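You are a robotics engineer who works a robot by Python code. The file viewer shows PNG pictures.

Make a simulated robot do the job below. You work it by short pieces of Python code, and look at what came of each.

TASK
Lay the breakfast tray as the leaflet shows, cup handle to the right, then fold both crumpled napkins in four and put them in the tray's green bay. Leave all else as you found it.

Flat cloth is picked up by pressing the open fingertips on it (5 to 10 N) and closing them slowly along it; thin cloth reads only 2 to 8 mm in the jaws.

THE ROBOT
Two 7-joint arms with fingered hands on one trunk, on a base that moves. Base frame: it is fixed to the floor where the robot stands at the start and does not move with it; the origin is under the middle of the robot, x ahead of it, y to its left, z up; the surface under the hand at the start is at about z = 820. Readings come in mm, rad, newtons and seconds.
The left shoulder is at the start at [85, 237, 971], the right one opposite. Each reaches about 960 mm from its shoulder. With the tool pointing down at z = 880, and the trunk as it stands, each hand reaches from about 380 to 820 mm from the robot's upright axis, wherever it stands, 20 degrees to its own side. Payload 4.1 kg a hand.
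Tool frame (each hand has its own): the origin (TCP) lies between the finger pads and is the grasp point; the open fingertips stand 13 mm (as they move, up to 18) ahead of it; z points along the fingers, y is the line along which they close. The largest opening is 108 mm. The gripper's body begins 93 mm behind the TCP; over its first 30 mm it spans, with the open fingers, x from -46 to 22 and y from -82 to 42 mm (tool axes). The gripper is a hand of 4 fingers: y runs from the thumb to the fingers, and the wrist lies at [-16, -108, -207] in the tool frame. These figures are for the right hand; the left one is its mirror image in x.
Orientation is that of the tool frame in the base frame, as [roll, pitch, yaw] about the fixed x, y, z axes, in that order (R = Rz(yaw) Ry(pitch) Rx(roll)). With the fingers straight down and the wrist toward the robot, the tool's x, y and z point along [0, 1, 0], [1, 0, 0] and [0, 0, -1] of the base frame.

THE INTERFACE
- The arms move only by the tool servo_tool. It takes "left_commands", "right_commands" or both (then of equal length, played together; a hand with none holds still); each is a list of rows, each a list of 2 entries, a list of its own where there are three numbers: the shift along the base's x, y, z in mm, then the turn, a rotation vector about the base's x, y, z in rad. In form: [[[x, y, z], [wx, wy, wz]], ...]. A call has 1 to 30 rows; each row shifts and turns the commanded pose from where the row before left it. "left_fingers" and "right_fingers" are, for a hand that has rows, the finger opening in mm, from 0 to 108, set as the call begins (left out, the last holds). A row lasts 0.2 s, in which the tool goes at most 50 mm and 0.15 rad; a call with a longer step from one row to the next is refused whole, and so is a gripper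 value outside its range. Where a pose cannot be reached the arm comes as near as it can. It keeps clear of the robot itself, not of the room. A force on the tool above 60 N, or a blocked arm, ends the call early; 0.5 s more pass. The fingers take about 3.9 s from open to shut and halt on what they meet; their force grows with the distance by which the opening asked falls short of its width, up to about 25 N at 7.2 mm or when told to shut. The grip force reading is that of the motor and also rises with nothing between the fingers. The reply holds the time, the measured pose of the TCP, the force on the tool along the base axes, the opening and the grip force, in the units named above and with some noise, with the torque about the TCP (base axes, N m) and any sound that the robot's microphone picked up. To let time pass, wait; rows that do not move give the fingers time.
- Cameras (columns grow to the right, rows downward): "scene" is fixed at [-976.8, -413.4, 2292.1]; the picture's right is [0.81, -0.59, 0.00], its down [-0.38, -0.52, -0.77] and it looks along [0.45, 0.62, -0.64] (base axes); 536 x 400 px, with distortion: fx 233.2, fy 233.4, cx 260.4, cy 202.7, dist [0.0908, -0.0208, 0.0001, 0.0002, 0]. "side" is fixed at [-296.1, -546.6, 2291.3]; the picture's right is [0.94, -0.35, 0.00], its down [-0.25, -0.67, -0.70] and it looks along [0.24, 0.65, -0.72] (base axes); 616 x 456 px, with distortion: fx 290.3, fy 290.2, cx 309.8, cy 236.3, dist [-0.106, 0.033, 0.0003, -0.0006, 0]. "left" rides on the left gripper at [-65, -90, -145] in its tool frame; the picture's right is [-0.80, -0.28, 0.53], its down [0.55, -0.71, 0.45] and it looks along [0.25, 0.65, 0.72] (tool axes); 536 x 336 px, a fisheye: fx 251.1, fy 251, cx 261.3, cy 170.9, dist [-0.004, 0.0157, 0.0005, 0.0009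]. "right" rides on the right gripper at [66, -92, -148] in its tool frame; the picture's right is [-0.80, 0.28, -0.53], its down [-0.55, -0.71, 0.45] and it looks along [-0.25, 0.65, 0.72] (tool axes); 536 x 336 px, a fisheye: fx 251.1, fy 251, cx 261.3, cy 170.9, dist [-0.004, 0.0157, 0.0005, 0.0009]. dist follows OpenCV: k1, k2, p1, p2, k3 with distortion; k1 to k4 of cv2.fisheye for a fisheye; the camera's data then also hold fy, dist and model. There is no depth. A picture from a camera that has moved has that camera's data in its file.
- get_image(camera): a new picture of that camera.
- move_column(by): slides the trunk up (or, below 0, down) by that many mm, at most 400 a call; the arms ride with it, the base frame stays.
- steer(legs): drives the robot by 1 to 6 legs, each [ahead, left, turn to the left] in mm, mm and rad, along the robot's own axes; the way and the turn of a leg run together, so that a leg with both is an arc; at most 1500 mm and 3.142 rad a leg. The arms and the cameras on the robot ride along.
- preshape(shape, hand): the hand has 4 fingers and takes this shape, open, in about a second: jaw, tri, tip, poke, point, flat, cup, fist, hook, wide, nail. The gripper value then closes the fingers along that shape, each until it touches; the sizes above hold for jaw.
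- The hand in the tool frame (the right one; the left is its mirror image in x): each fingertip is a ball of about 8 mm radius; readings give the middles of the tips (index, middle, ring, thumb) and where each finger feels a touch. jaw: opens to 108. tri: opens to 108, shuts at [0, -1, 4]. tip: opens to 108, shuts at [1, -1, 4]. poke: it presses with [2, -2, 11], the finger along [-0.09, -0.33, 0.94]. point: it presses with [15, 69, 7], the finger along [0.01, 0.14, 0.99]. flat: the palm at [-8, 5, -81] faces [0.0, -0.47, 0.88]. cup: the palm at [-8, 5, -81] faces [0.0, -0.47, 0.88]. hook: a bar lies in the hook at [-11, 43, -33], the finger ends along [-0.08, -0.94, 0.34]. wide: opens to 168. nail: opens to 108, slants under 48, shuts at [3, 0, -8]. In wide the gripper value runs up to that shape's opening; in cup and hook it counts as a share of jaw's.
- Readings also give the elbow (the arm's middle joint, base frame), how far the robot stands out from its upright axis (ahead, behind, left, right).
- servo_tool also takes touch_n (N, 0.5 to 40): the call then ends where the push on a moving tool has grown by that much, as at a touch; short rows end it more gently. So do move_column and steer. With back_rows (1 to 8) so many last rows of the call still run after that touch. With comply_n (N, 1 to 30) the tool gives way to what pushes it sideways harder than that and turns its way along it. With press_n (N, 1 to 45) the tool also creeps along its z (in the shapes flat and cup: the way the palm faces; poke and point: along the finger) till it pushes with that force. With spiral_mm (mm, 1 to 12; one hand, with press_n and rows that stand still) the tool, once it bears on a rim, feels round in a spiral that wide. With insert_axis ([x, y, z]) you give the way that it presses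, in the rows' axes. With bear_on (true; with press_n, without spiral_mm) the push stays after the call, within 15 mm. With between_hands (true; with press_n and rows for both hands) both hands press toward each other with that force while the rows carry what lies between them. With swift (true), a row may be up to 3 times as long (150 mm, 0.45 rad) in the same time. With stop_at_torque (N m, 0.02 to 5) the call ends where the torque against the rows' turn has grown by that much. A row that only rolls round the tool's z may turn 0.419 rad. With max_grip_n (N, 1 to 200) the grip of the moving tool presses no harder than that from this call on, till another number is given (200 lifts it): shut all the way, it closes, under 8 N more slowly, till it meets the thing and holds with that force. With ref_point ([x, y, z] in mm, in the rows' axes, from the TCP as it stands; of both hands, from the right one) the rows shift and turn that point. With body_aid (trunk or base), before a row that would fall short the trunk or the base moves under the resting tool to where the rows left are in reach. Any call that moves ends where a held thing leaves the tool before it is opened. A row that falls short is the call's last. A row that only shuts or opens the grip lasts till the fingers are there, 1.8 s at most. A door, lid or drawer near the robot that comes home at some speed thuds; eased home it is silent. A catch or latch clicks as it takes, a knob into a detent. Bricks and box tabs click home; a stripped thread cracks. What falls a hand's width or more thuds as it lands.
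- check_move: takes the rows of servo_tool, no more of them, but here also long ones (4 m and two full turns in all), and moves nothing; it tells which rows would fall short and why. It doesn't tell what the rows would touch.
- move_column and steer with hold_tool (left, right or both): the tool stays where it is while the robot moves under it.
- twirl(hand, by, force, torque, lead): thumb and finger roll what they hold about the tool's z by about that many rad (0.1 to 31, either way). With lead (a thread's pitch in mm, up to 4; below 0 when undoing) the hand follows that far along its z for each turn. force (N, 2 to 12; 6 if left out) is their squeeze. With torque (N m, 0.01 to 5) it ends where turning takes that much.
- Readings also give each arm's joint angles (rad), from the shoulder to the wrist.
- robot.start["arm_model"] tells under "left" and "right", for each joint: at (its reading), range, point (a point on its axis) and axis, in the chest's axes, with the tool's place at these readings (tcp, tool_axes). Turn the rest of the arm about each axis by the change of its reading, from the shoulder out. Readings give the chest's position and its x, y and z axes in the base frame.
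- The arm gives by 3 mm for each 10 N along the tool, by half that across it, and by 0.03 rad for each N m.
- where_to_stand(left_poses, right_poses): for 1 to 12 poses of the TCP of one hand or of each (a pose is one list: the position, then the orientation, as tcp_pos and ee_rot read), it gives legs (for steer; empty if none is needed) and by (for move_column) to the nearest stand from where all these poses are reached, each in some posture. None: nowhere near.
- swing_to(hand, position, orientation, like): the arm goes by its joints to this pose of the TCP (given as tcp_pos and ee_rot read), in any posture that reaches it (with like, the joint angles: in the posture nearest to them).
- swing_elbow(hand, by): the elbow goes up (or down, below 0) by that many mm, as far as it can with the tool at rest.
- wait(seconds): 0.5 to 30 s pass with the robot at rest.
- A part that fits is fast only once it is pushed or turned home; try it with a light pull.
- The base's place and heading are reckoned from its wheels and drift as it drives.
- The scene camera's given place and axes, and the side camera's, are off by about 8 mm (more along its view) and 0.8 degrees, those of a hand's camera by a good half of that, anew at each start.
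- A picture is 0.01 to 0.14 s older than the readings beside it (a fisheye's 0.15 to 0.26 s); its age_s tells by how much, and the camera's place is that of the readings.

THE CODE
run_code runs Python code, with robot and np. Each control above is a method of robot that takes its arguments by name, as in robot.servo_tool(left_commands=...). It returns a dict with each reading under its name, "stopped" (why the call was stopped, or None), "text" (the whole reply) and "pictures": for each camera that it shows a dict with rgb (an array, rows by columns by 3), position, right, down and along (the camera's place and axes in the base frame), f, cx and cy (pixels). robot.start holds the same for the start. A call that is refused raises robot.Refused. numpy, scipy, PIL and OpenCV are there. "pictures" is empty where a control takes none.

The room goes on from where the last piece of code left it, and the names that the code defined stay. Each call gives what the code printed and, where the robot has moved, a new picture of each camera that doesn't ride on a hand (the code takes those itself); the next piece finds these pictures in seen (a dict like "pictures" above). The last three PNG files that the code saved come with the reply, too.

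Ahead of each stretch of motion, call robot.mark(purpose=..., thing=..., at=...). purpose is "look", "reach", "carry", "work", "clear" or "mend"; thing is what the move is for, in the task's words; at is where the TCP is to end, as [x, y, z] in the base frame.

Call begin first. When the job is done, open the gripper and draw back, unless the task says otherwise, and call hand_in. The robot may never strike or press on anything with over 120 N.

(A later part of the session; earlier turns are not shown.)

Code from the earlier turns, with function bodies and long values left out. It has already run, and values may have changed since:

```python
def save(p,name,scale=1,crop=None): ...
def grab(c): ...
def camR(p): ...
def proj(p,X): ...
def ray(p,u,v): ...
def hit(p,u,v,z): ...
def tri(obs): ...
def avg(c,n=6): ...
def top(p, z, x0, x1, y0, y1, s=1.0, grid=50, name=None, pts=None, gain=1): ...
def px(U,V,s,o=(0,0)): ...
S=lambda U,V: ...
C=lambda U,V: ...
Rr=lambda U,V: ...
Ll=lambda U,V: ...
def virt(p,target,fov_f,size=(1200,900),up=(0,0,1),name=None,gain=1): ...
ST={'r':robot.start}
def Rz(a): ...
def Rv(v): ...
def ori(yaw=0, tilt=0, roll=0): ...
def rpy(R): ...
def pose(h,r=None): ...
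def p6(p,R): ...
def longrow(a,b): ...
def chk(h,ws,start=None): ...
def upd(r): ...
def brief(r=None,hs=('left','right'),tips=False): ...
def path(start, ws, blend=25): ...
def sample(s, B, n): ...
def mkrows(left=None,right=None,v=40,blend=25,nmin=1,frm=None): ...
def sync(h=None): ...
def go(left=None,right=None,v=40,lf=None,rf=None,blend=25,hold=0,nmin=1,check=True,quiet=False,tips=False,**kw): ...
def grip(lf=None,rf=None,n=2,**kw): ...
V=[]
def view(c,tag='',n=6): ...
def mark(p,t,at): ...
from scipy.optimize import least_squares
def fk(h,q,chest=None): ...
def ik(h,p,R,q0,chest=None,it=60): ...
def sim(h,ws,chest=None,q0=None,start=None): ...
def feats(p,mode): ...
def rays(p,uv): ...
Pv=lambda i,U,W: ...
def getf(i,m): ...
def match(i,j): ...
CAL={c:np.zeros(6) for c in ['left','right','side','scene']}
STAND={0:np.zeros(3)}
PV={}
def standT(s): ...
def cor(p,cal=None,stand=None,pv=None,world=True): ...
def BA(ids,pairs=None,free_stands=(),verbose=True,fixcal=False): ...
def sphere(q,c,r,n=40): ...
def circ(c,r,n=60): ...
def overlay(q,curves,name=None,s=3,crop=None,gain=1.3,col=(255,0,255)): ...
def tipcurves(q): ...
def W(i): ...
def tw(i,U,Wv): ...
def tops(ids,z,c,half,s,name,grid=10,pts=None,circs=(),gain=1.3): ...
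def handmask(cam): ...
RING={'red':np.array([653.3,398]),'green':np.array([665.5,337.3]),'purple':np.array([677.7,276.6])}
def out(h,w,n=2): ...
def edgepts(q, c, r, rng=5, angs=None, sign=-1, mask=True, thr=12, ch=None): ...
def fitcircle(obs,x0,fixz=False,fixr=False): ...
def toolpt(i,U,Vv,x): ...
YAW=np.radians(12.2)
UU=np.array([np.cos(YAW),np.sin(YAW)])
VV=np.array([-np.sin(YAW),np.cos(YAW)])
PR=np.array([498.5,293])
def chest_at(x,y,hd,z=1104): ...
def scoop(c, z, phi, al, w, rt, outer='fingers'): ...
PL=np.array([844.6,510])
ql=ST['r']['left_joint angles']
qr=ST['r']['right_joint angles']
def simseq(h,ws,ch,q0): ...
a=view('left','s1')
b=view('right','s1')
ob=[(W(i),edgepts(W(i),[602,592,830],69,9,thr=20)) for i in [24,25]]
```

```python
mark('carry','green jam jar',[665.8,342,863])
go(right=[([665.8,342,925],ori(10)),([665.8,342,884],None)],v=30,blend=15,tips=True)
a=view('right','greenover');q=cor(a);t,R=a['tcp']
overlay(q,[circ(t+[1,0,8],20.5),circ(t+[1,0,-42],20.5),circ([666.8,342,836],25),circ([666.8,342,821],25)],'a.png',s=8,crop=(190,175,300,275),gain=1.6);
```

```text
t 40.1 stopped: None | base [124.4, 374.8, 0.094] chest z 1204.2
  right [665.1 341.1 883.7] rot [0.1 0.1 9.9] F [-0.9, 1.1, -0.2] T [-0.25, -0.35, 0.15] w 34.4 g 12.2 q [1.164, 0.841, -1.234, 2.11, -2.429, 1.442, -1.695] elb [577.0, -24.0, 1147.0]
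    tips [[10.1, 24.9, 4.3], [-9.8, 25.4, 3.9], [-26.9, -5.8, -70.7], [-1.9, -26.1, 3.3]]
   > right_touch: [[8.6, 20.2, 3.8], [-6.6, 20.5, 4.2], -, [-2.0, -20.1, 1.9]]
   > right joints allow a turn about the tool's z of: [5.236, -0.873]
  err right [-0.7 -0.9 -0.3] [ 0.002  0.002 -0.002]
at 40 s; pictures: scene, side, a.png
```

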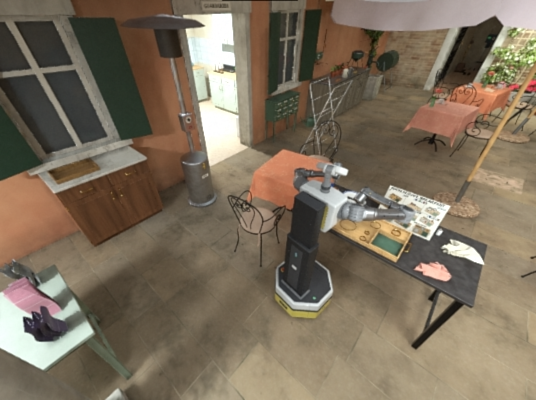

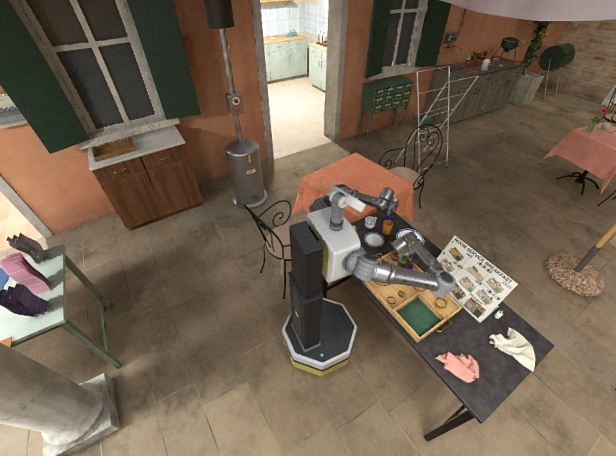

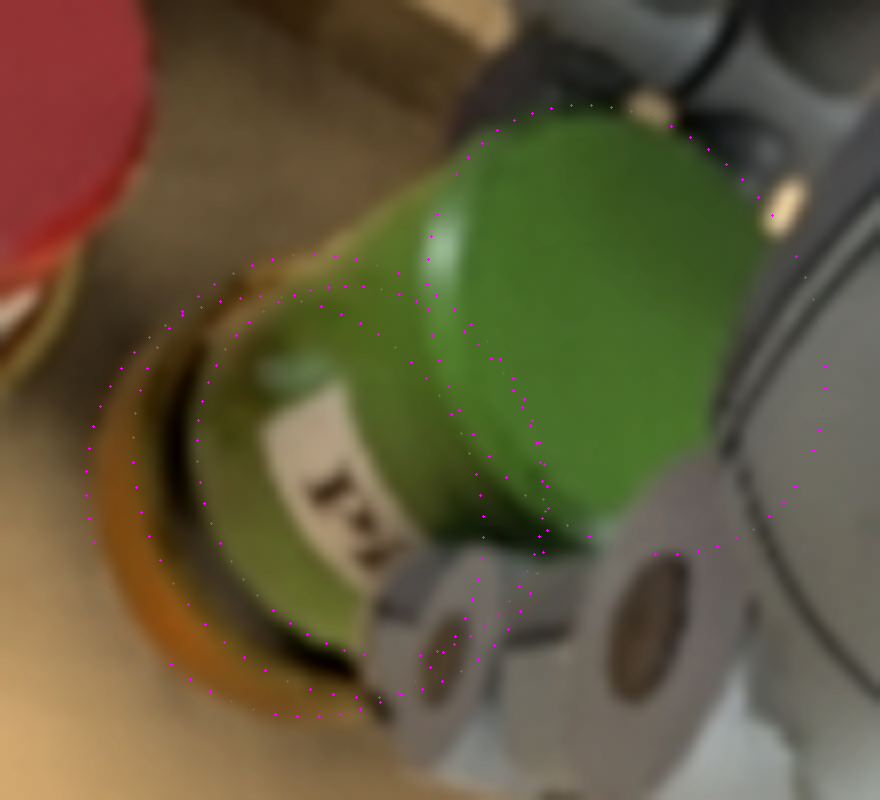

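```python
go(right=[([665.8,341.7,862.5],None)],v=5,blend=2,touch_n=12,hold=1,tips=True)
a=view('right','greendown');save(a,'a.png',2.5)
PL=np.array([847.3,514.6])
ch=None
for ph in (72,80):
    sim('left',[scoop(PL,900,ph,28,40,112),scoop(PL,821,ph,28,40,112)])
    sim('right',[([666,342,915],ori(10)),scoop(PL,900,ph-180,28,40,112),scoop(PL,821,ph-180,28,40,112)])
rows,Q,n=mkrows([scoop(PL,900,72,28,40,112),scoop(PL,821,72,28,40,112),scoop(PL,821,72,28,40,98)],[([666,342,915],ori(10)),scoop(PL,900,-108,28,40,112),scoop(PL,821,-108,28,40,112),scoop(PL,821,-108,28,40,98)])
print(n,robot.check_move(left_commands=rows['left'],right_commands=rows['right'])['text'])
```

```text
t 41.9 stopped: None | base [124.4, 374.9, 0.094] chest z 1204.2
  right [665.2 341.2 864.1] rot [ 0.1 -0.   9.9] F [-0.1, 2.2, 0.7] T [-0.26, -0.2, 0.08] w 34.5 g 12.4 q [1.136, 0.829, -1.255, 2.093, -2.473, 1.421, -1.689] elb [575.0, -23.0, 1135.0]
    tips [[10.1, 24.9, 4.3], [-9.8, 25.4, 3.9], [-26.9, -5.8, -70.7], [-1.9, -26.1, 3.3]]
   > right_touch: [[8.2, 19.4, 3.9], [-7.5, 20.4, 3.7], -, [-1.5, -19.7, 3.0]]
   > right joints allow a turn about the tool's z of: [5.236, -0.873]
  err right [-0.6 -0.5  1.6] [ 0.002 -0.    -0.002]
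left [875. 599. 917.] err 0.0 q [ 1.1   0.42 -0.7   1.15  0.83 -1.85  1.83] elbow [ 544.  718. 1080.] wrist [ 860.  606. 1150.]
left [875. 599. 838.] err 0.0 q [ 1.04  0.38 -0.75  1.05  0.79 -1.7   1.81] elbow [ 534.  708. 1049.] wrist [ 860.  606. 1071.]
right [666. 342. 915.] err 0.0 q [ 1.21  0.86 -1.2   2.11 -2.36  1.47 -1.71] elbow [ 583.  -23. 1165.] wrist [ 562.  307. 1122.]
right [820. 430. 917.] err 0.0 q [ 1.22  0.31 -0.76  1.   -2.2   1.91 -0.45] elbow [ 610.  166. 1106.] wrist [ 804.  433. 1150.]
right [820. 430. 838.] err 0.0 q [ 1.13  0.27 -0.8   0.92 -2.26  1.78 -0.48] elbow [ 597.  172. 1071.] wrist [ 804.  433. 1071.]
left [863. 602. 917.] err 0.0 q [ 1.06  0.42 -0.65  1.23  0.81 -1.92  1.99] elbow [ 537.  724. 1066.] wrist [ 847.  607. 1150.]
left [863. 602. 838.] err 0.0 q [ 0.99  0.38 -0.71  1.13  0.76 -1.77  1.96] elbow [ 525.  715. 1036.] wrist [ 847.  607. 1071.]
right [666. 342. 915.] err 0.0 q [ 1.21  0.86 -1.2   2.11 -2.36  1.47 -1.71] elbow [ 583.  -23. 1165.] wrist [ 562.  307. 1122.]
right [832. 427. 917.] err 0.0 q [ 1.25  0.32 -0.8   0.95 -2.18  1.86 -0.62] elbow [ 613.  166. 1118.] wrist [ 816.  428. 1150.]
right [832. 427. 838.] err 0.0 q [ 1.17  0.28 -0.83  0.86 -2.23  1.73 -0.65] elbow [ 601.  173. 1082.] wrist [ 816.  428. 1071.]
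22 every row is in reach
left fingertips at the last pose, as now bent (base frame): [[889.0, 612.0, 817.0], [871.0, 619.0, 817.0], [851.0, 615.0, 895.0], [855.0, 554.0, 853.0]]
right fingertips at the last pose, as now bent (base frame): [[827.0, 420.0, 823.0], [809.0, 426.0, 823.0], [789.0, 423.0, 903.0], [829.0, 466.0, 847.0]]
at 42 s; pictures: scene, side, a.png
```

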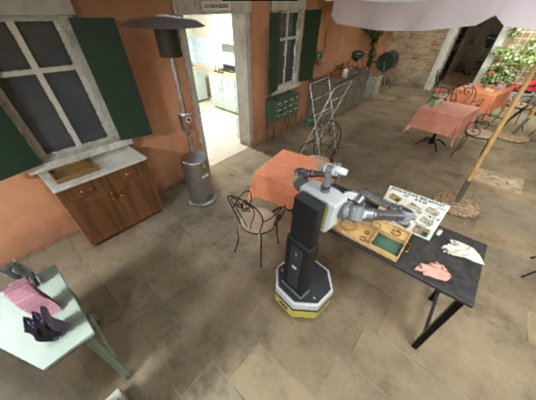

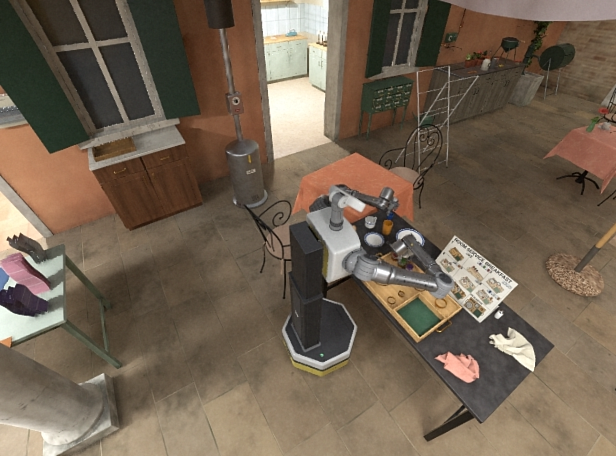

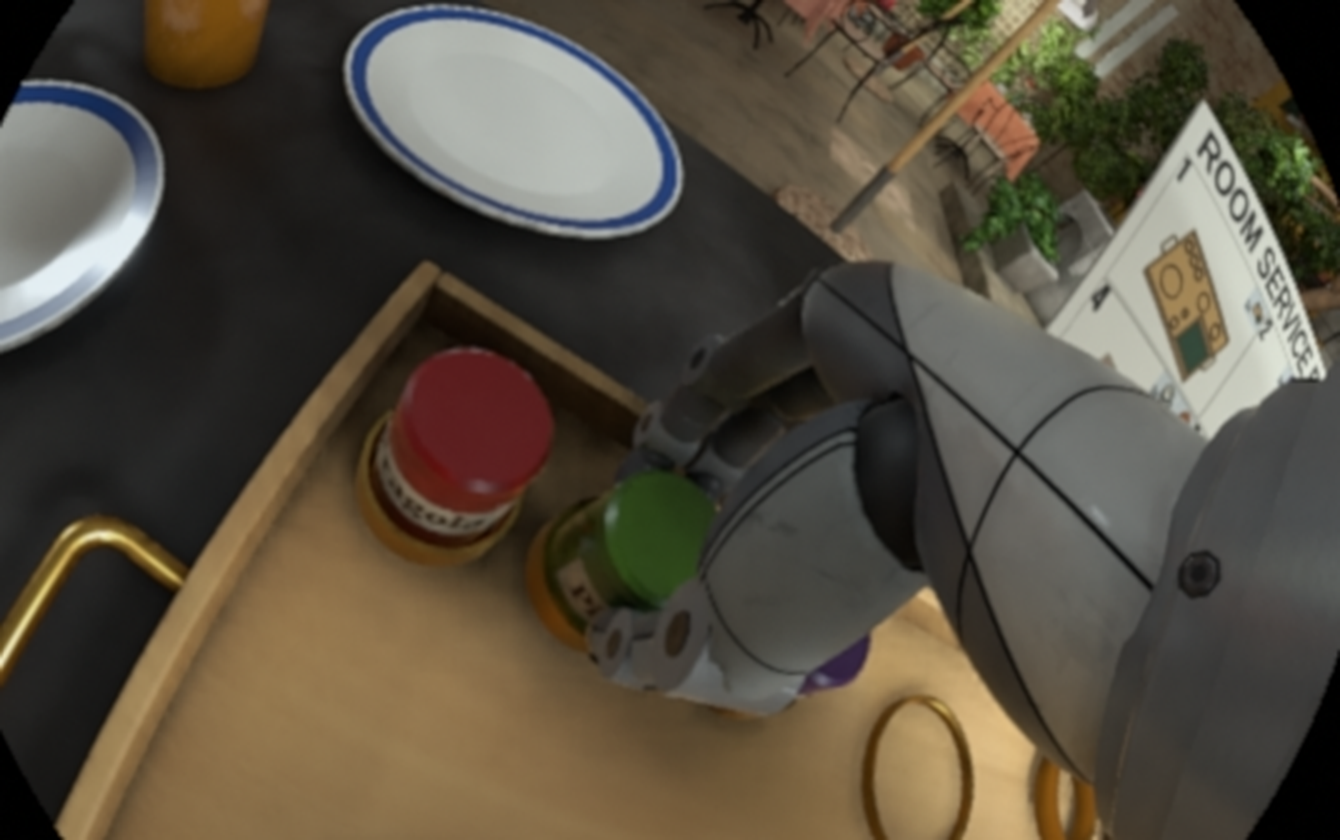

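```python
mark('clear','green jam jar',[666,342,915])
out('right',56,1)
PH=74;AL=32
mark('reach','plate',np.r_[PL,831])
go(left=[([790,650,990],ori(40,-8)),scoop(PL,900,PH,AL,56,113),scoop(PL,850,PH,AL,56,113)],right=[([666,342,925],ori(10)),scoop(PL,900,PH-180,AL,56,113),scoop(PL,850,PH-180,AL,56,113)],lf=56,v=42,tips=True)
a=view('left','overplate');b=view('right','overplate')
def tipsW(h):
    t,R=pose(h);return [t+R@np.array(k) for k in ST['r'][h+'_fingertips']]
allt=[sphere(cor(a),c,8,24) for c in tipsW('left')+tipsW('right')]
overlay(cor(a),allt+[circ(np.r_[PL,831],99.8,120)],'a.png',s=2.5)
allt=[sphere(cor(b),c,8,24) for c in tipsW('left')+tipsW('right')]
overlay(cor(b),allt+[circ(np.r_[PL,831],99.8,120)],'b.png',s=2.5);
save(view('side'),'c.png',10,(360,190,470,280))
```

```text
t 48.0 stopped: None | base [124.4, 374.9, 0.094] chest z 1203.7
  left [870.7 594.6 872.5] rot [ 0.1 31.8 73.9] F [0.9, 2.0, 3.3] T [-0.13, 0.17, 0.03] w 55.6 g 0.1 q [1.117, 0.511, -0.909, 1.182, 1.059, -1.684, 1.953] elb [538.0, 746.0, 1090.0]
    tips [[-9.7, 34.9, 3.9], [8.8, 36.5, 3.9], [27.4, -7.6, -59.4], [3.5, -35.0, 2.1]]
  right [823.7 432.7 871.6] rot [-1.00e-01  3.19e+01 -1.06e+02] F [-3.2, 1.8, -0.8] T [-0.19, -0.8, 0.19] w 55.8 g 0.1 q [1.213, 0.372, -0.949, 1.007, -2.026, 1.702, -0.438] elb [609.0, 145.0, 1106.0]
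    tips [[9.5, 36.1, 4.5], [-9.8, 35.4, 3.9], [-27.2, -7.6, -60.1], [-3.0, -35.6, 3.6]]
   > left joints allow a turn about the tool's z of: [2.443, -0.524]
   > right joints allow a turn about the tool's z of: [4.014, -4.887]
  err left [ 0.1 -1.3  0. ] [ 0.004 -0.    -0.002]
  err right [-0.3 -0.6 -0.9] [-0.002  0.001  0.001]
at 48 s; pictures: scene, side, a.png, b.png, c.png
```

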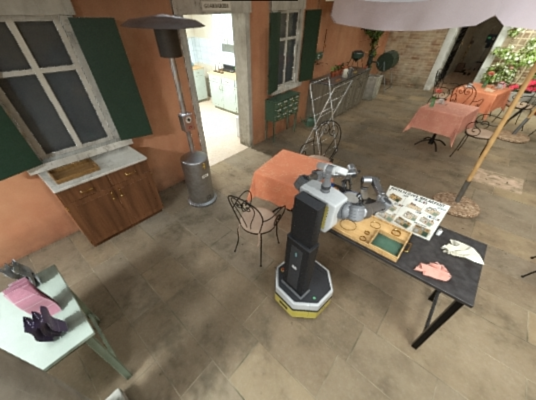

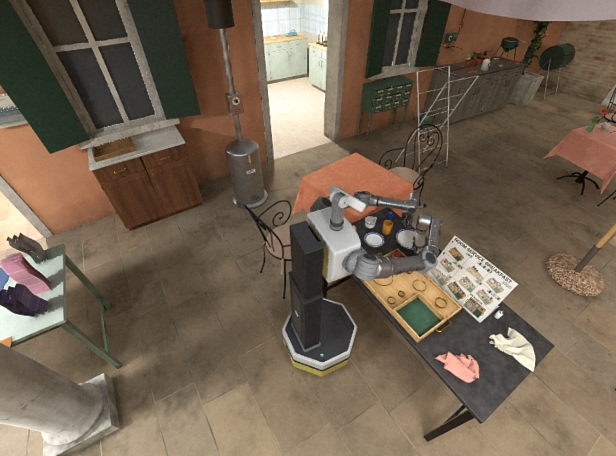

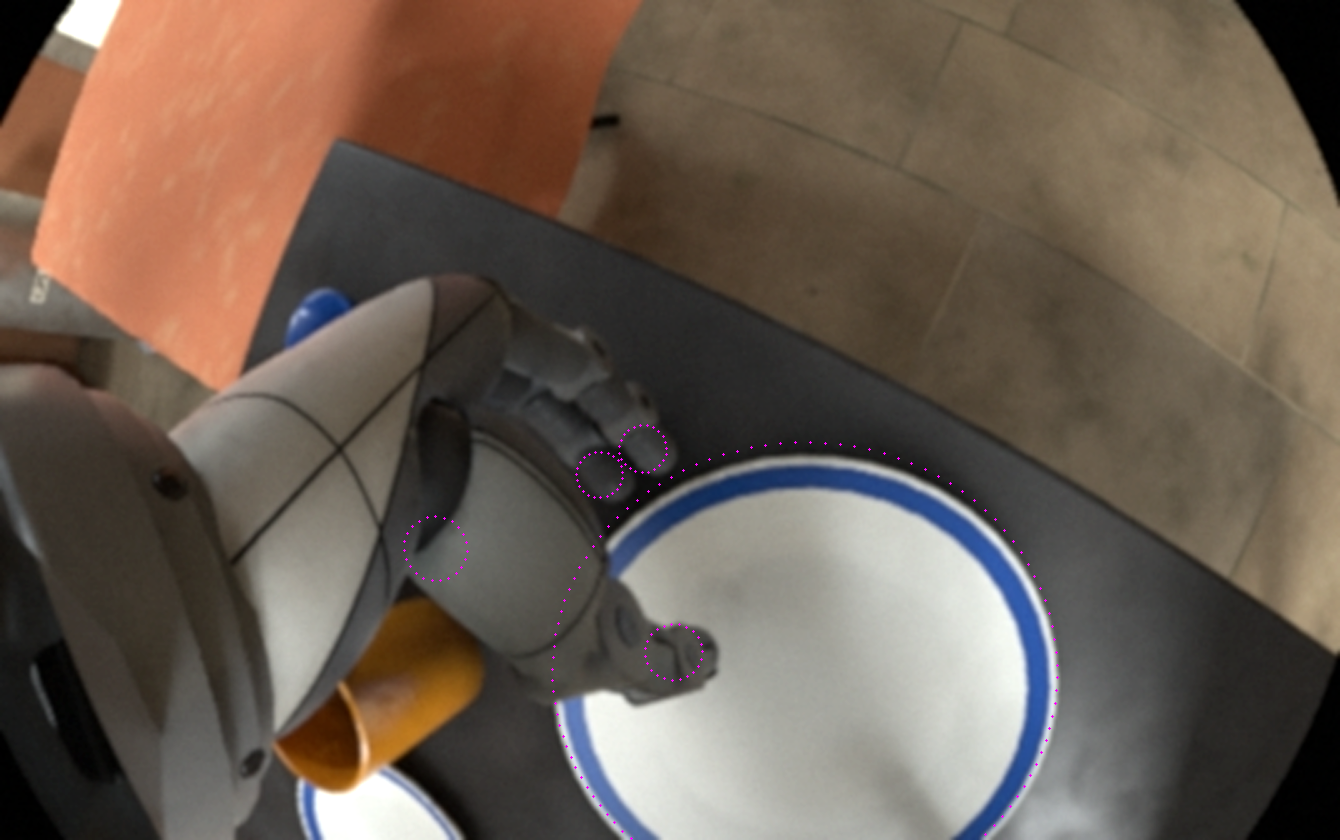

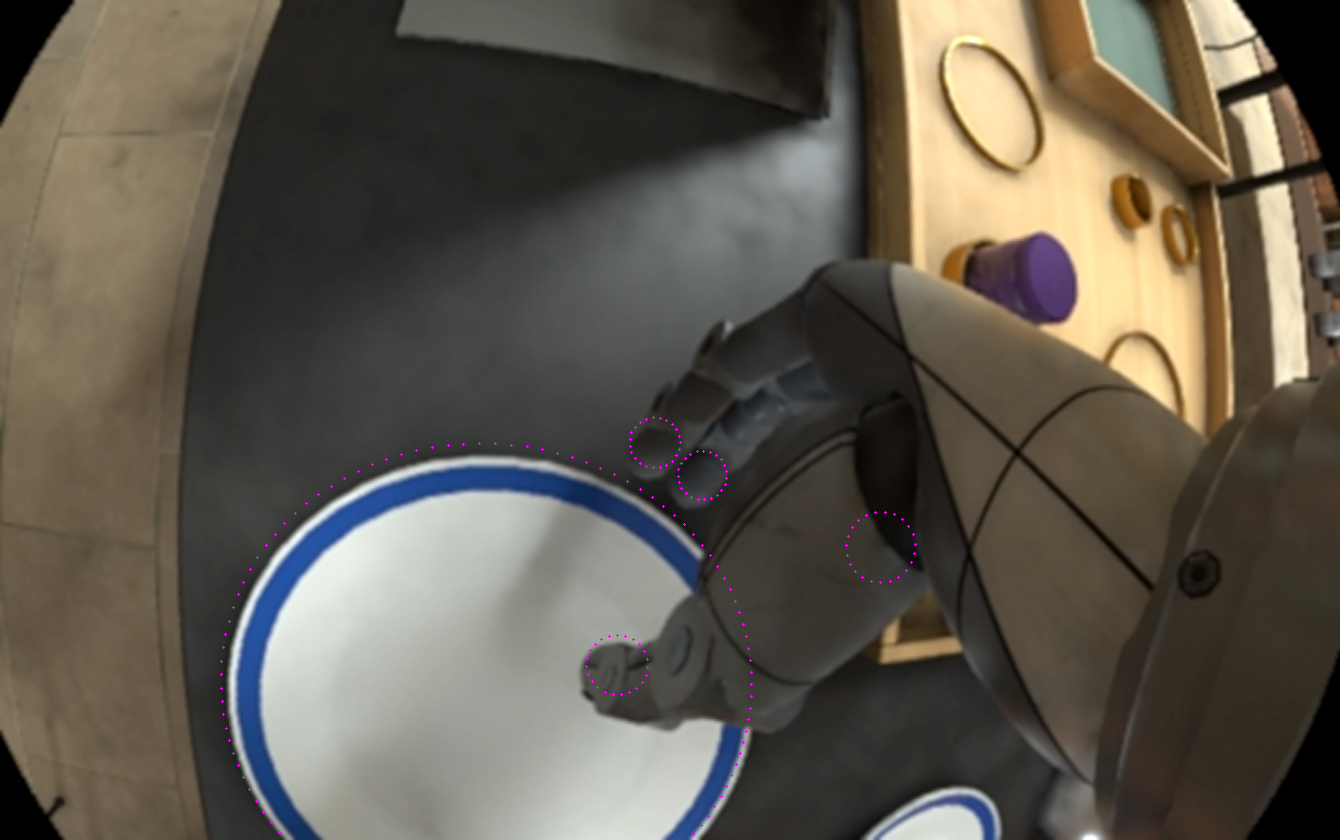

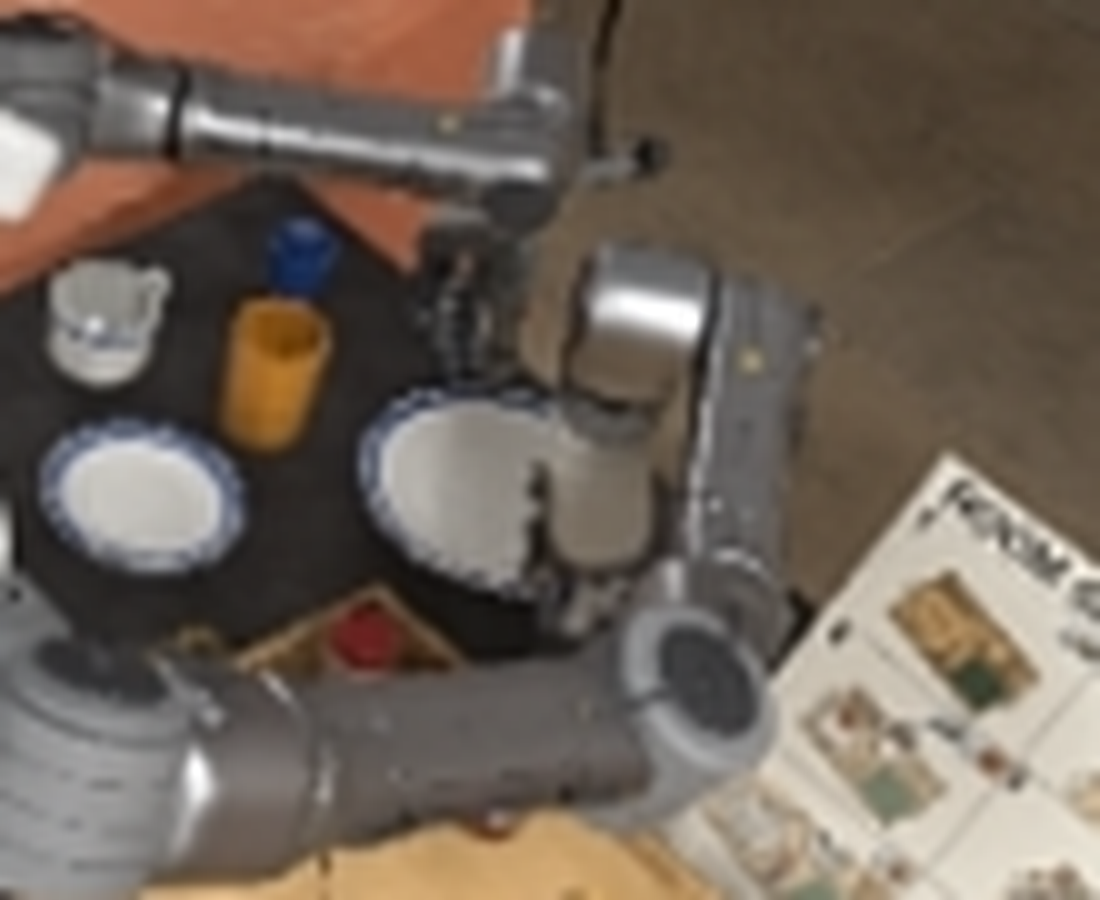

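```python
print([(p['id'],p['cam'],p['tag']) for p in V[26:]])
CIRC={'plate':np.array([844.6,510,831,99.8]),'saucer':np.array([602.2,591.6,831,69.2])}
STAND[1]=np.array([-1.5,-4.5,0.])
CE=[]
for n,idl in [('plate',[0,2,5,24,25,27,28,29,30]),('saucer',[0,2,12,15,21,24,25,27,28,29,30])]:
    for i in idl:
        e=edgepts(W(i),CIRC[n][:3],CIRC[n][3]-(2 if i>28 else 0),6,thr=22)
        if len(e)>4: CE.append((n,i,e))
print([(n,i,len(e)) for n,i,e in CE])
def BA2(ids,pairs,CE,free_stands=(),fixcal=False,verbose=True):
    cams=sorted({V[i]['cam'] for i in ids});hv=[i for i in ids if V[i]['cam'] in('left','right')]
    names=sorted({n for n,i,e in CE});D=[]
    for i,j in pairs:
        m=match(i,j)
        if len(m)<15: continue
        m=[m[k] for k in np.random.RandomState(0).permutation(len(m))[:100]]
        D.append((i,j,rays(V[i],np.array([a[3] for a in m])),rays(V[j],np.array([a[4] for a in m]))))
    E=[(n,i,rays(V[i],e)) for n,i,e in CE]
    sc=np.array([1,1,1,1000,1000,1000.])
    def unpack(x):
        k=0;cal={};pv={};st=dict(STAND);ci={}
        for c in cams: cal[c]=x[k:k+6]/sc;k+=6
        for i in hv: pv[i]=x[k:k+6]/sc;k+=6
        for s in free_stands: st[s]=x[k:k+3]*[1,1,.001];k+=3
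        for n in names: ci[n]=x[k:k+4];k+=4
        return cal,pv,st,ci
    def res(x,parts=False):
        cal,pv,st,ci=unpack(x);Q={i:cor(V[i],cal[V[i]['cam']],st[V[i]['stand']],pv.get(i)) for i in ids};r=[];r2=[]
        for i,j,a,b in D:
            ri=a@camR(Q[i]);rj=b@camR(Q[j]);bn=Q[j]['position']-Q[i]['position'];bn/=np.linalg.norm(bn)
            c1=np.cross(bn,ri);c2=np.cross(bn,rj)
            r.append(np.sum(c1*rj,1)/np.sqrt(np.sum(c1**2,1)+np.sum(c2**2,1))*251)
        for n,i,a in E:
            w=a@camR(Q[i]);o=Q[i]['position'];c=ci[n];X=o+w*((c[2]-o[2])/w[:,2])[:,None]
            r.append((np.hypot(X[:,0]-c[0],X[:,1]-c[1])-c[3])*.6)
        if parts: return r
        e=np.concatenate(r)/.5;e=np.sign(e)*np.sqrt(np.log1p(e**2))
        for c in cams:
            if fixcal: r2.append((cal[c]-CAL[c])*sc/.05)
            else: r2.append(cal[c]/(np.array([4,4,6,.008,.008,.008])*(1 if c in('left','right') else 2)))
        for i in hv: r2.append(pv[i]/[.6,.6,.6,.002,.002,.002])
        for s in free_stands: r2.append(st[s]/[15,15,.02])
        return np.concatenate([e]+r2)
    x0=np.concatenate([CAL[c]*sc for c in cams]+[PV.get(i,np.zeros(6))*sc for i in hv]+[STAND[s]*[1,1,1000] for s in free_stands]+[CIRC[n] for n in names])
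    so=least_squares(res,x0,max_nfev=30)
    cal,pv,st,ci=unpack(so.x);sd=np.sqrt(np.diag(np.linalg.inv(so.jac.T@so.jac)))
    CAL.update(cal);PV.update(pv);STAND.update(st);CIRC.update(ci)
    for n,c in enumerate(cams): print(c,np.round(cal[c]*sc,1),'sd',np.round(sd[6*n:6*n+6],1))
    if verbose:
        for i in hv: print(i,np.round(pv[i]*sc,1))
    for s in free_stands: print('stand',s,np.round(st[s],4))
    for n in names: print(n,np.round(ci[n],1))
    if verbose: print([(d[0],d[1],round(float(np.median(np.abs(e))),2)) for d,e in zip(D+E,res(so.x,True))])
ids=[0,1,2,3,5,6,7,12,13,15,21,24,25,27,28,29,30]
pairs=[(0,1),(0,2),(0,5),(0,12),(1,2),(1,3),(1,6),(1,7),(1,13),(2,3),(2,5),(2,12),(2,21),(3,6),(3,7),(3,13),(5,12),(5,21),(6,13),(12,15),(12,21),(13,21),(2,24),(5,24),(0,24),(1,25),(12,25),(13,25),(25,27),(25,28),(6,28),(24,29),(24,25)]
import time;t0=time.time()
BA2(ids,pairs,CE,free_stands=(1,));print(time.time()-t0)
```

```text
[(26, 'side', ''), (27, 'right', 'greenover'), (28, 'right', 'greendown'), (29, 'left', 'overplate'), (30, 'right', 'overplate'), (31, 'side', '')]
[('plate', 0, 8), ('plate', 2, 30), ('plate', 5, 12), ('plate', 24, 120), ('plate', 25, 84), ('plate', 27, 78), ('plate', 28, 73), ('plate', 29, 53), ('plate', 30, 53), ('saucer', 0, 17), ('saucer', 2, 10), ('saucer', 12, 25), ('saucer', 15, 25), ('saucer', 21, 11), ('saucer', 24, 29), ('saucer', 25, 76), ('saucer', 27, 54), ('saucer', 28, 48), ('saucer', 29, 16), ('saucer', 30, 35)]
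left [ -0.8  -0.4 -13.3  -3.6  11.7  10.8] sd [1.  0.7 1.6 1.6 1.5 1.5]
right [  3.8  -2.7   2.4 -10.   -4.6  -0.7] sd [1.  0.6 1.6 1.5 1.4 1.4]
side [-2.8  1.  13.  -5.8  2.  -6.6] sd [4.6 7.4 7.6 3.7 2.2 4.3]
0 [-0.3  0.   0.4  0.2 -0.1  0.1]
1 [-0.4  0.4  0.5  0.3 -0.   0.1]
2 [ 0.6  0.2 -0.6  0.8  1.3 -0.5]
3 [ 0.3 -0.2 -0.4  0.4  1.5 -0.1]
5 [-0.1 -0.1  0.8 -1.4  1.9 -0.1]
6 [ 0.1  0.   0.2  1.5  0.1 -0.4]
12 [-0.2  0.1 -0.  -1.5 -0.8  0.5]
13 [-0.1 -0.1 -0.1 -0.5 -2.  -0. ]
15 [ 0.4 -0.3 -0.3 -0.6  0.1  0.3]
21 [-0.3 -0.1  0.5 -0.5 -0.7  0.9]
24 [-0.5 -0.2 -0.8  0.2  1.1 -3.1]
25 [ 0.2 -0.5 -0.3 -0.4  1.3  1.4]
27 [ 0.2  0.3  0.6 -1.4 -0.6  1.6]
28 [-0.1 -0.  -0.4 -2.1  0.   1.5]
29 [-0.   0.4  0.   1.7  1.3  0.3]
30 [ 0.2  0.1 -0.  -0.3  0.9 -4.5]
stand 1 [-3.6874e+00 -4.1961e+00 -4.1000e-03]
plate [843.1 509.  836.3  98.9]
saucer [602.  591.6 834.7  69.1]
[(0, 1, 0.12), (0, 2, 0.12), (0, 5, 0.14), (0, 12, 0.18), (1, 2, 0.08), (1, 3, 0.12), (1, 6, 0.13), (1, 7, 0.08), (1, 13, 0.09), (2, 3, 0.08), (2, 5, 0.18), (2, 12, 0.17), (2, 21, 0.15), (3, 6, 0.14), (3, 7, 0.07), (3, 13, 0.08), (5, 12, 0.13), (5, 21, 0.16), (6, 13, 0.13), (12, 15, 0.1), (12, 21, 0.17), (13, 21, 0.12), (2, 24, 0.23), (1, 25, 0.2), (12, 25, 0.16), (13, 25, 0.1), (25, 27, 0.1), (25, 28, 0.11), ('plate', 0, 0.29), ('plate', 2, 0.18), ('plate', 5, 0.08), ('plate', 24, 0.07), ('plate', 25, 0.13), ('plate', 27, 0.24), ('plate', 28, 0.29), ('plate', 29, 0.06), ('plate', 30, 0.1), ('saucer', 0, 0.13), ('saucer', 2, 0.13), ('saucer', 12, 0.05), ('saucer', 15, 0.06), ('saucer', 21, 0.06), ('saucer', 24, 0.08), ('saucer', 25, 0.09), ('saucer', 27, 0.09), ('saucer', 28, 0.17), ('saucer', 29, 0.13), ('saucer', 30, 0.25)]
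7.569769382476807
at 48 s; pictures: none, as the robot has not moved
```

```python
def toodo(X):
    R,t=standT(STAND[ST['stand']]);return (np.array(X,float)-t)@R
def W(i):
    q=cor(V[i] if isinstance(i,(int,np.integer)) else i);R,t=standT(STAND[ST['stand']])
    q['position']=R.T@(q['position']-t)
    for k in('right','down','along'): q[k]=R.T@q[k]
    return q
print('stand corner',tri([tw(0,727,143),tw(2,840,187),tw(5,828,238),tw(12,622,175),tw(30,397,36)]))
print('leaf BL',tri([tw(2,1003,336),tw(5,1042,481),tw(18,928,574),tw(30,828,118)]))
print('bay floor corner',tri([tw(1,285,372),tw(3,55,350),tw(13,69,428)]))
print('tray FL',tri([tw(0,632,432),tw(2,666,579),tw(5,577,790),tw(25,388,388),tw(28,426,261)]))
print('table corner',hit(W(29),*px(338,138,2.5),816))
PL=toodo(CIRC['plate'][:3]);print(PL);PL=PL[:2]
print('saucer',toodo(CIRC['saucer'][:3]))
a=W(29);overlay(a,[sphere(a,c,8,24) for c in tipsW('left')]+[circ(np.r_[PL,836.3],98.9,120)],'a.png',s=5,crop=(190,110,440,336))
a=W(30);overlay(a,[sphere(a,c,8,24) for c in tipsW('right')]+[circ(np.r_[PL,836.3],98.9,120)],'b.png',s=5,crop=(80,110,330,336));
```

```text
stand corner (array([965.17162069, 275.01816797, 820.42157148]), [array([ 0.3, -0.1]), array([-0.1,  0.4]), array([0.1, 0.9]), array([-0.5, -0.5]), array([-0.7, -0.7])])
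leaf BL (array([779.55145544, 232.43777045, 822.40239376]), [array([-0.2, -0.4]), array([0.3, 0.6]), array([-0. ,  0.4]), array([-0.3, -0.2])])
bay floor corner (array([627.90503094,  97.06657434, 826.24033115]), [array([-0.1, -0.3]), array([-0.2,  0.2]), array([0.3, 0.1])])
tray FL (array([704.09487203, 457.04498705, 850.54721184]), [array([-0.1, -0.2]), array([0.6, 0.1]), array([-0.6, -0.2]), array([-0.5, -0.1]), array([0.3, 0.2])])
table corner [893.00541086 887.357598   816.        ]
[844.70598754 514.1648491  836.334899  ]
saucer [603.25096919 595.76640401 834.74214717]
at 48 s; pictures: a.png, b.png
```

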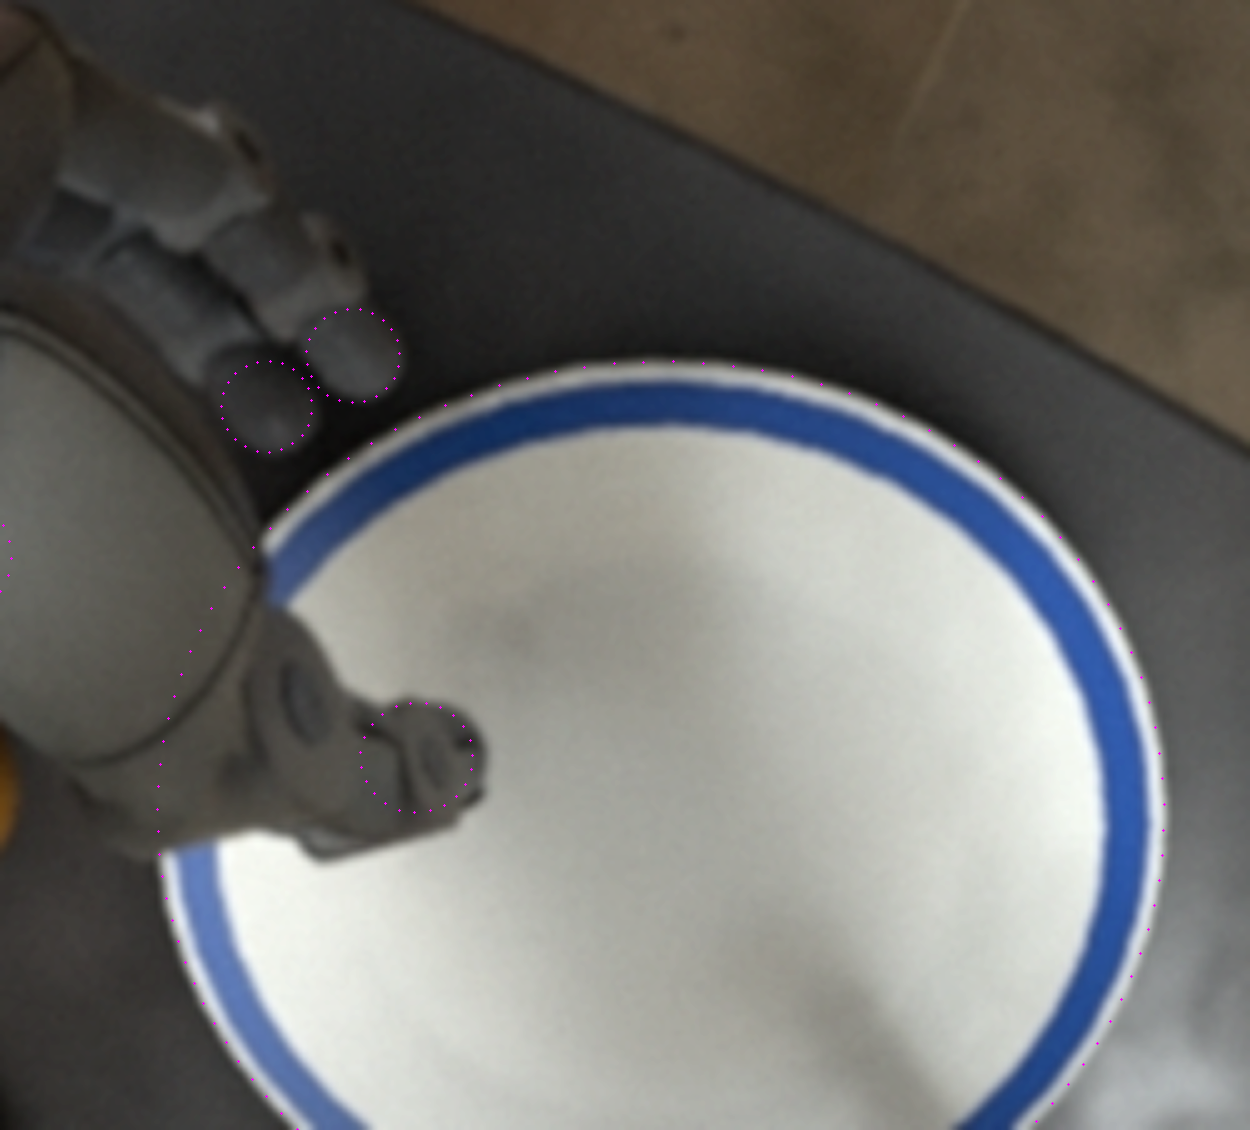

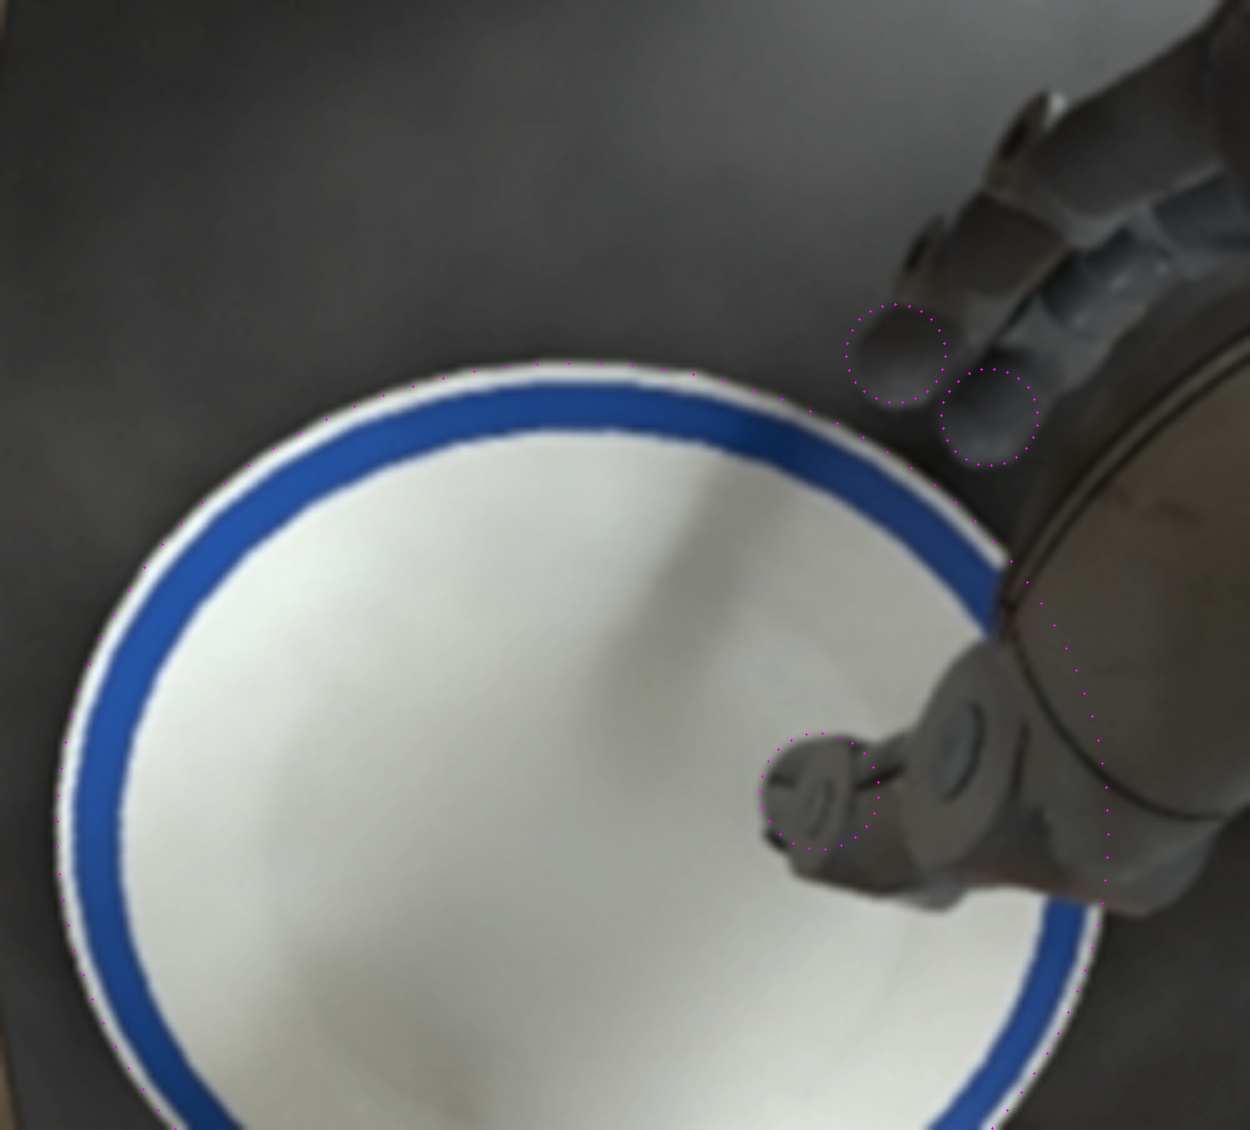

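```python
go(left=[scoop(PL,845,PH,AL,36,112),scoop(PL,828,PH,AL,36,111)],right=[scoop(PL,845,PH-180,AL,36,112),scoop(PL,828,PH-180,AL,36,111)],lf=36,rf=36,v=6,blend=3,hold=1,tips=True)
def radial(c):
    for h in('left','right'):
        print(h,[(round(float(np.linalg.norm(t[:2]-c[:2])),1),round(float(t[2]),1)) for t in tipsW(h)])
radial(PL)
a=W(view('left','atplate'));b=W(view('right','atplate'))
overlay(a,[circ(np.r_[PL,836.3],98.9,120)],'a.png',s=4,crop=(190,110,440,336))
overlay(b,[circ(np.r_[PL,836.3],98.9,120)],'b.png',s=4,crop=(80,110,330,336));
```

```text
t 50.1 stopped: None | base [124.4, 374.9, 0.094] chest z 1203.7
  left [870.5 600.3 845. ] rot [ 0.1 31.7 73.9] F [0.5, 1.8, 2.9] T [-0.24, 0.1, 0.06] w 36.8 g 0.0 q [1.089, 0.497, -0.922, 1.141, 1.037, -1.637, 1.929] elb [534.0, 743.0, 1078.0]
    tips [[-10.5, 25.0, 4.1], [8.8, 25.7, 4.3], [27.3, -7.7, -59.9], [2.7, -25.4, 2.8]]
  right [819.8 426.4 845.2] rot [  -0.    31.9 -105.9] F [-0.6, 0.9, -0.8] T [-0.31, -0.27, 0.16] w 36.3 g 0.1 q [1.176, 0.375, -0.969, 1.012, -2.04, 1.663, -0.44] elb [605.0, 140.0, 1093.0]
    tips [[9.2, 25.2, 4.1], [-8.9, 25.3, 4.9], [-27.2, -7.6, -60.1], [-2.1, -26.4, 2.0]]
   > left_touch: [[-4.9, 27.0, 12.8], -, -, -]
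   > right_touch: [[5.2, 26.6, 12.8], -, -, -]
   > left joints allow a turn about the tool's z of: [2.269, -0.349]
   > right joints allow a turn about the tool's z of: [4.014, -4.887]
  err left [ 0.7 -1.4 -0.2] [ 0.005 -0.    -0.002]
  err right [ 0.2 -0.2  0. ] [-0.002  0.001  0.001]
left [(109.6, 828.4), (109.8, 827.8), (117.8, 900.0), (66.9, 856.0)]
right [(110.9, 828.4), (110.5, 827.7), (119.6, 900.2), (67.8, 857.4)]
at 50 s; pictures: scene, side, a.png, b.png
```

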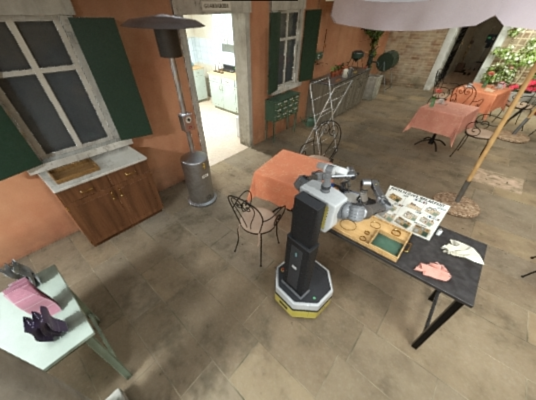

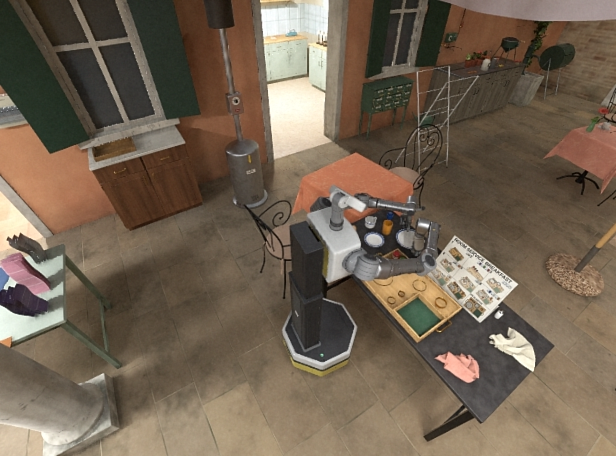

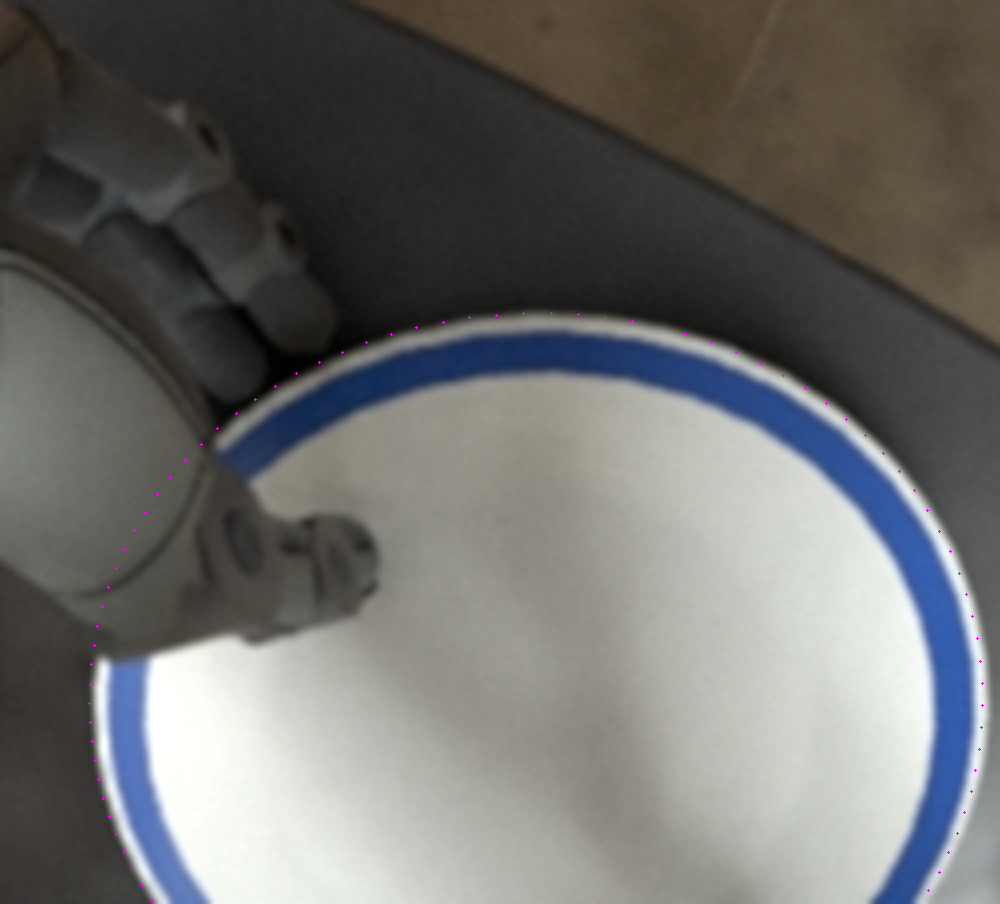

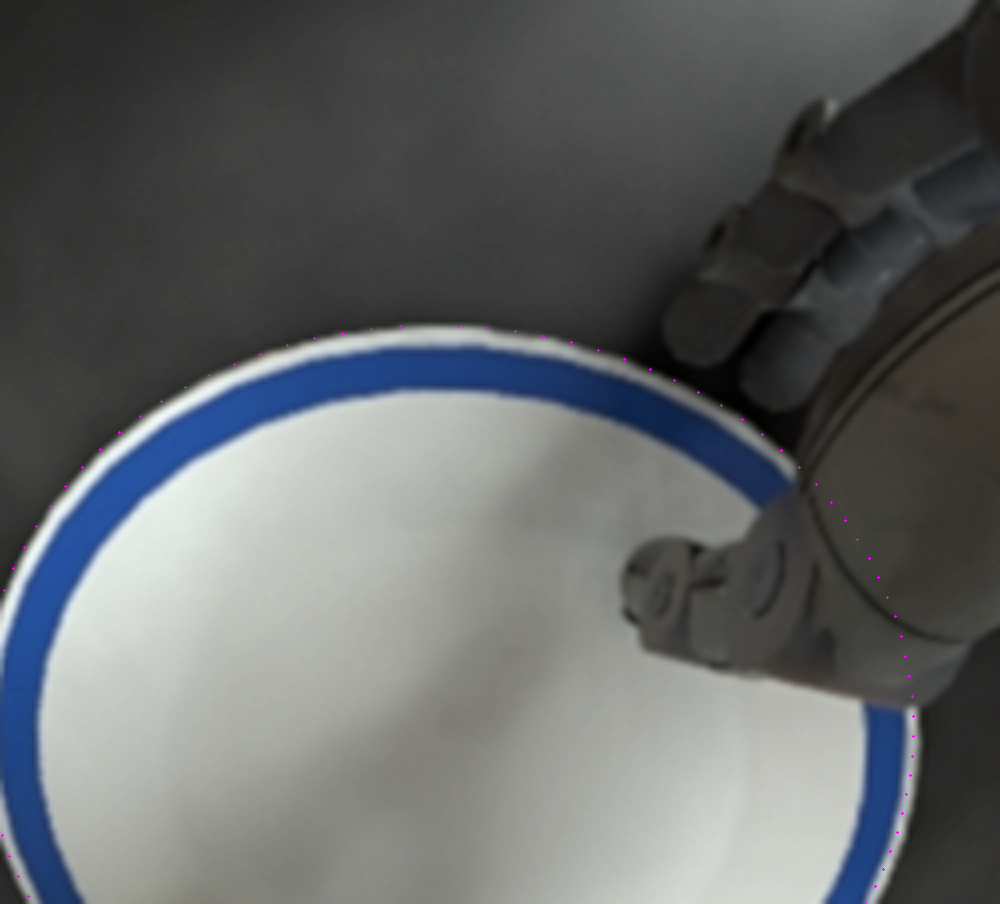

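```python
go(left=[scoop(PL,828.3,PH,AL,36,106.5)],right=[scoop(PL,828.3,PH-180,AL,36,105.5)],lf=0,rf=0,nmin=3,hold=6,max_grip_n=10,tips=True)
radial(PL)
a=W(view('left','gplate'));b=W(view('right','gplate'))
overlay(a,[circ(np.r_[PL,836.3],98.9,120)],'a.png',s=4,crop=(190,110,440,336))
overlay(b,[circ(np.r_[PL,836.3],98.9,120)],'b.png',s=4,crop=(80,110,330,336));
ob=[(q,edgepts(q,np.r_[PL,842],99,9,thr=20)) for q in (a,b)];print('plate',fitcircle(ob,np.r_[PL,842,98.9],fixr=True))
```

```text
t 52.4 stopped: None | base [124.4, 374.9, 0.094] chest z 1203.6
  left [869.  596.5 844.2] rot [ 0.2 31.7 74. ] F [1.9, 4.5, 1.6] T [-0.26, 0.24, -0.08] w 12.6 g 10.1 q [1.086, 0.496, -0.922, 1.154, 1.033, -1.642, 1.941] elb [534.0, 743.0, 1076.0]
    tips [[-8.9, 18.5, 4.4], [9.0, 18.3, 3.8], [28.1, -7.9, -61.9], [-2.4, -2.0, 1.1]]
  right [821.  431.4 844.2] rot [   0.    32.  -105.9] F [-2.3, -1.2, -1.9] T [-0.17, -0.48, 0.11] w 8.8 g 10.3 q [1.182, 0.363, -0.97, 0.997, -2.042, 1.658, -0.442] elb [605.0, 145.0, 1092.9]
    tips [[10.0, 15.1, 3.3], [-9.0, 15.3, 3.9], [-27.3, -7.1, -66.2], [1.9, -3.5, 2.2]]
   > left_mean force: [1.3, 3.44, 0.24]
   > left_touch: [[-9.7, 12.7, -0.1], [9.1, 12.9, 0.1], -, [-3.1, 4.3, 5.9]]
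   > right_mean force: [-1.92, -0.33, -2.84]
   > right_touch: [[10.3, 12.4, -1.8], [-9.1, 11.7, -1.0], -, [2.2, 2.4, 6.0]]
   > left joints allow a turn about the tool's z of: [2.269, -0.524]
   > right joints allow a turn about the tool's z of: [4.014, -4.887]
  err left [ 0.4 -0.9 -1.3] [ 0.006  0.002 -0.001]
  err right [-0.1 -0.5 -1.3] [ 0.    -0.     0.002]
left [(99.7, 830.7), (99.8, 831.4), (115.0, 901.1), (83.6, 844.3)]
right [(97.6, 833.4), (97.4, 832.8), (118.4, 904.1), (82.0, 844.2)]
plate (array([845.1, 514.1, 836.5,  98.9]), 0.44, 98)
at 52 s; pictures: scene, side, a.png, b.png
```

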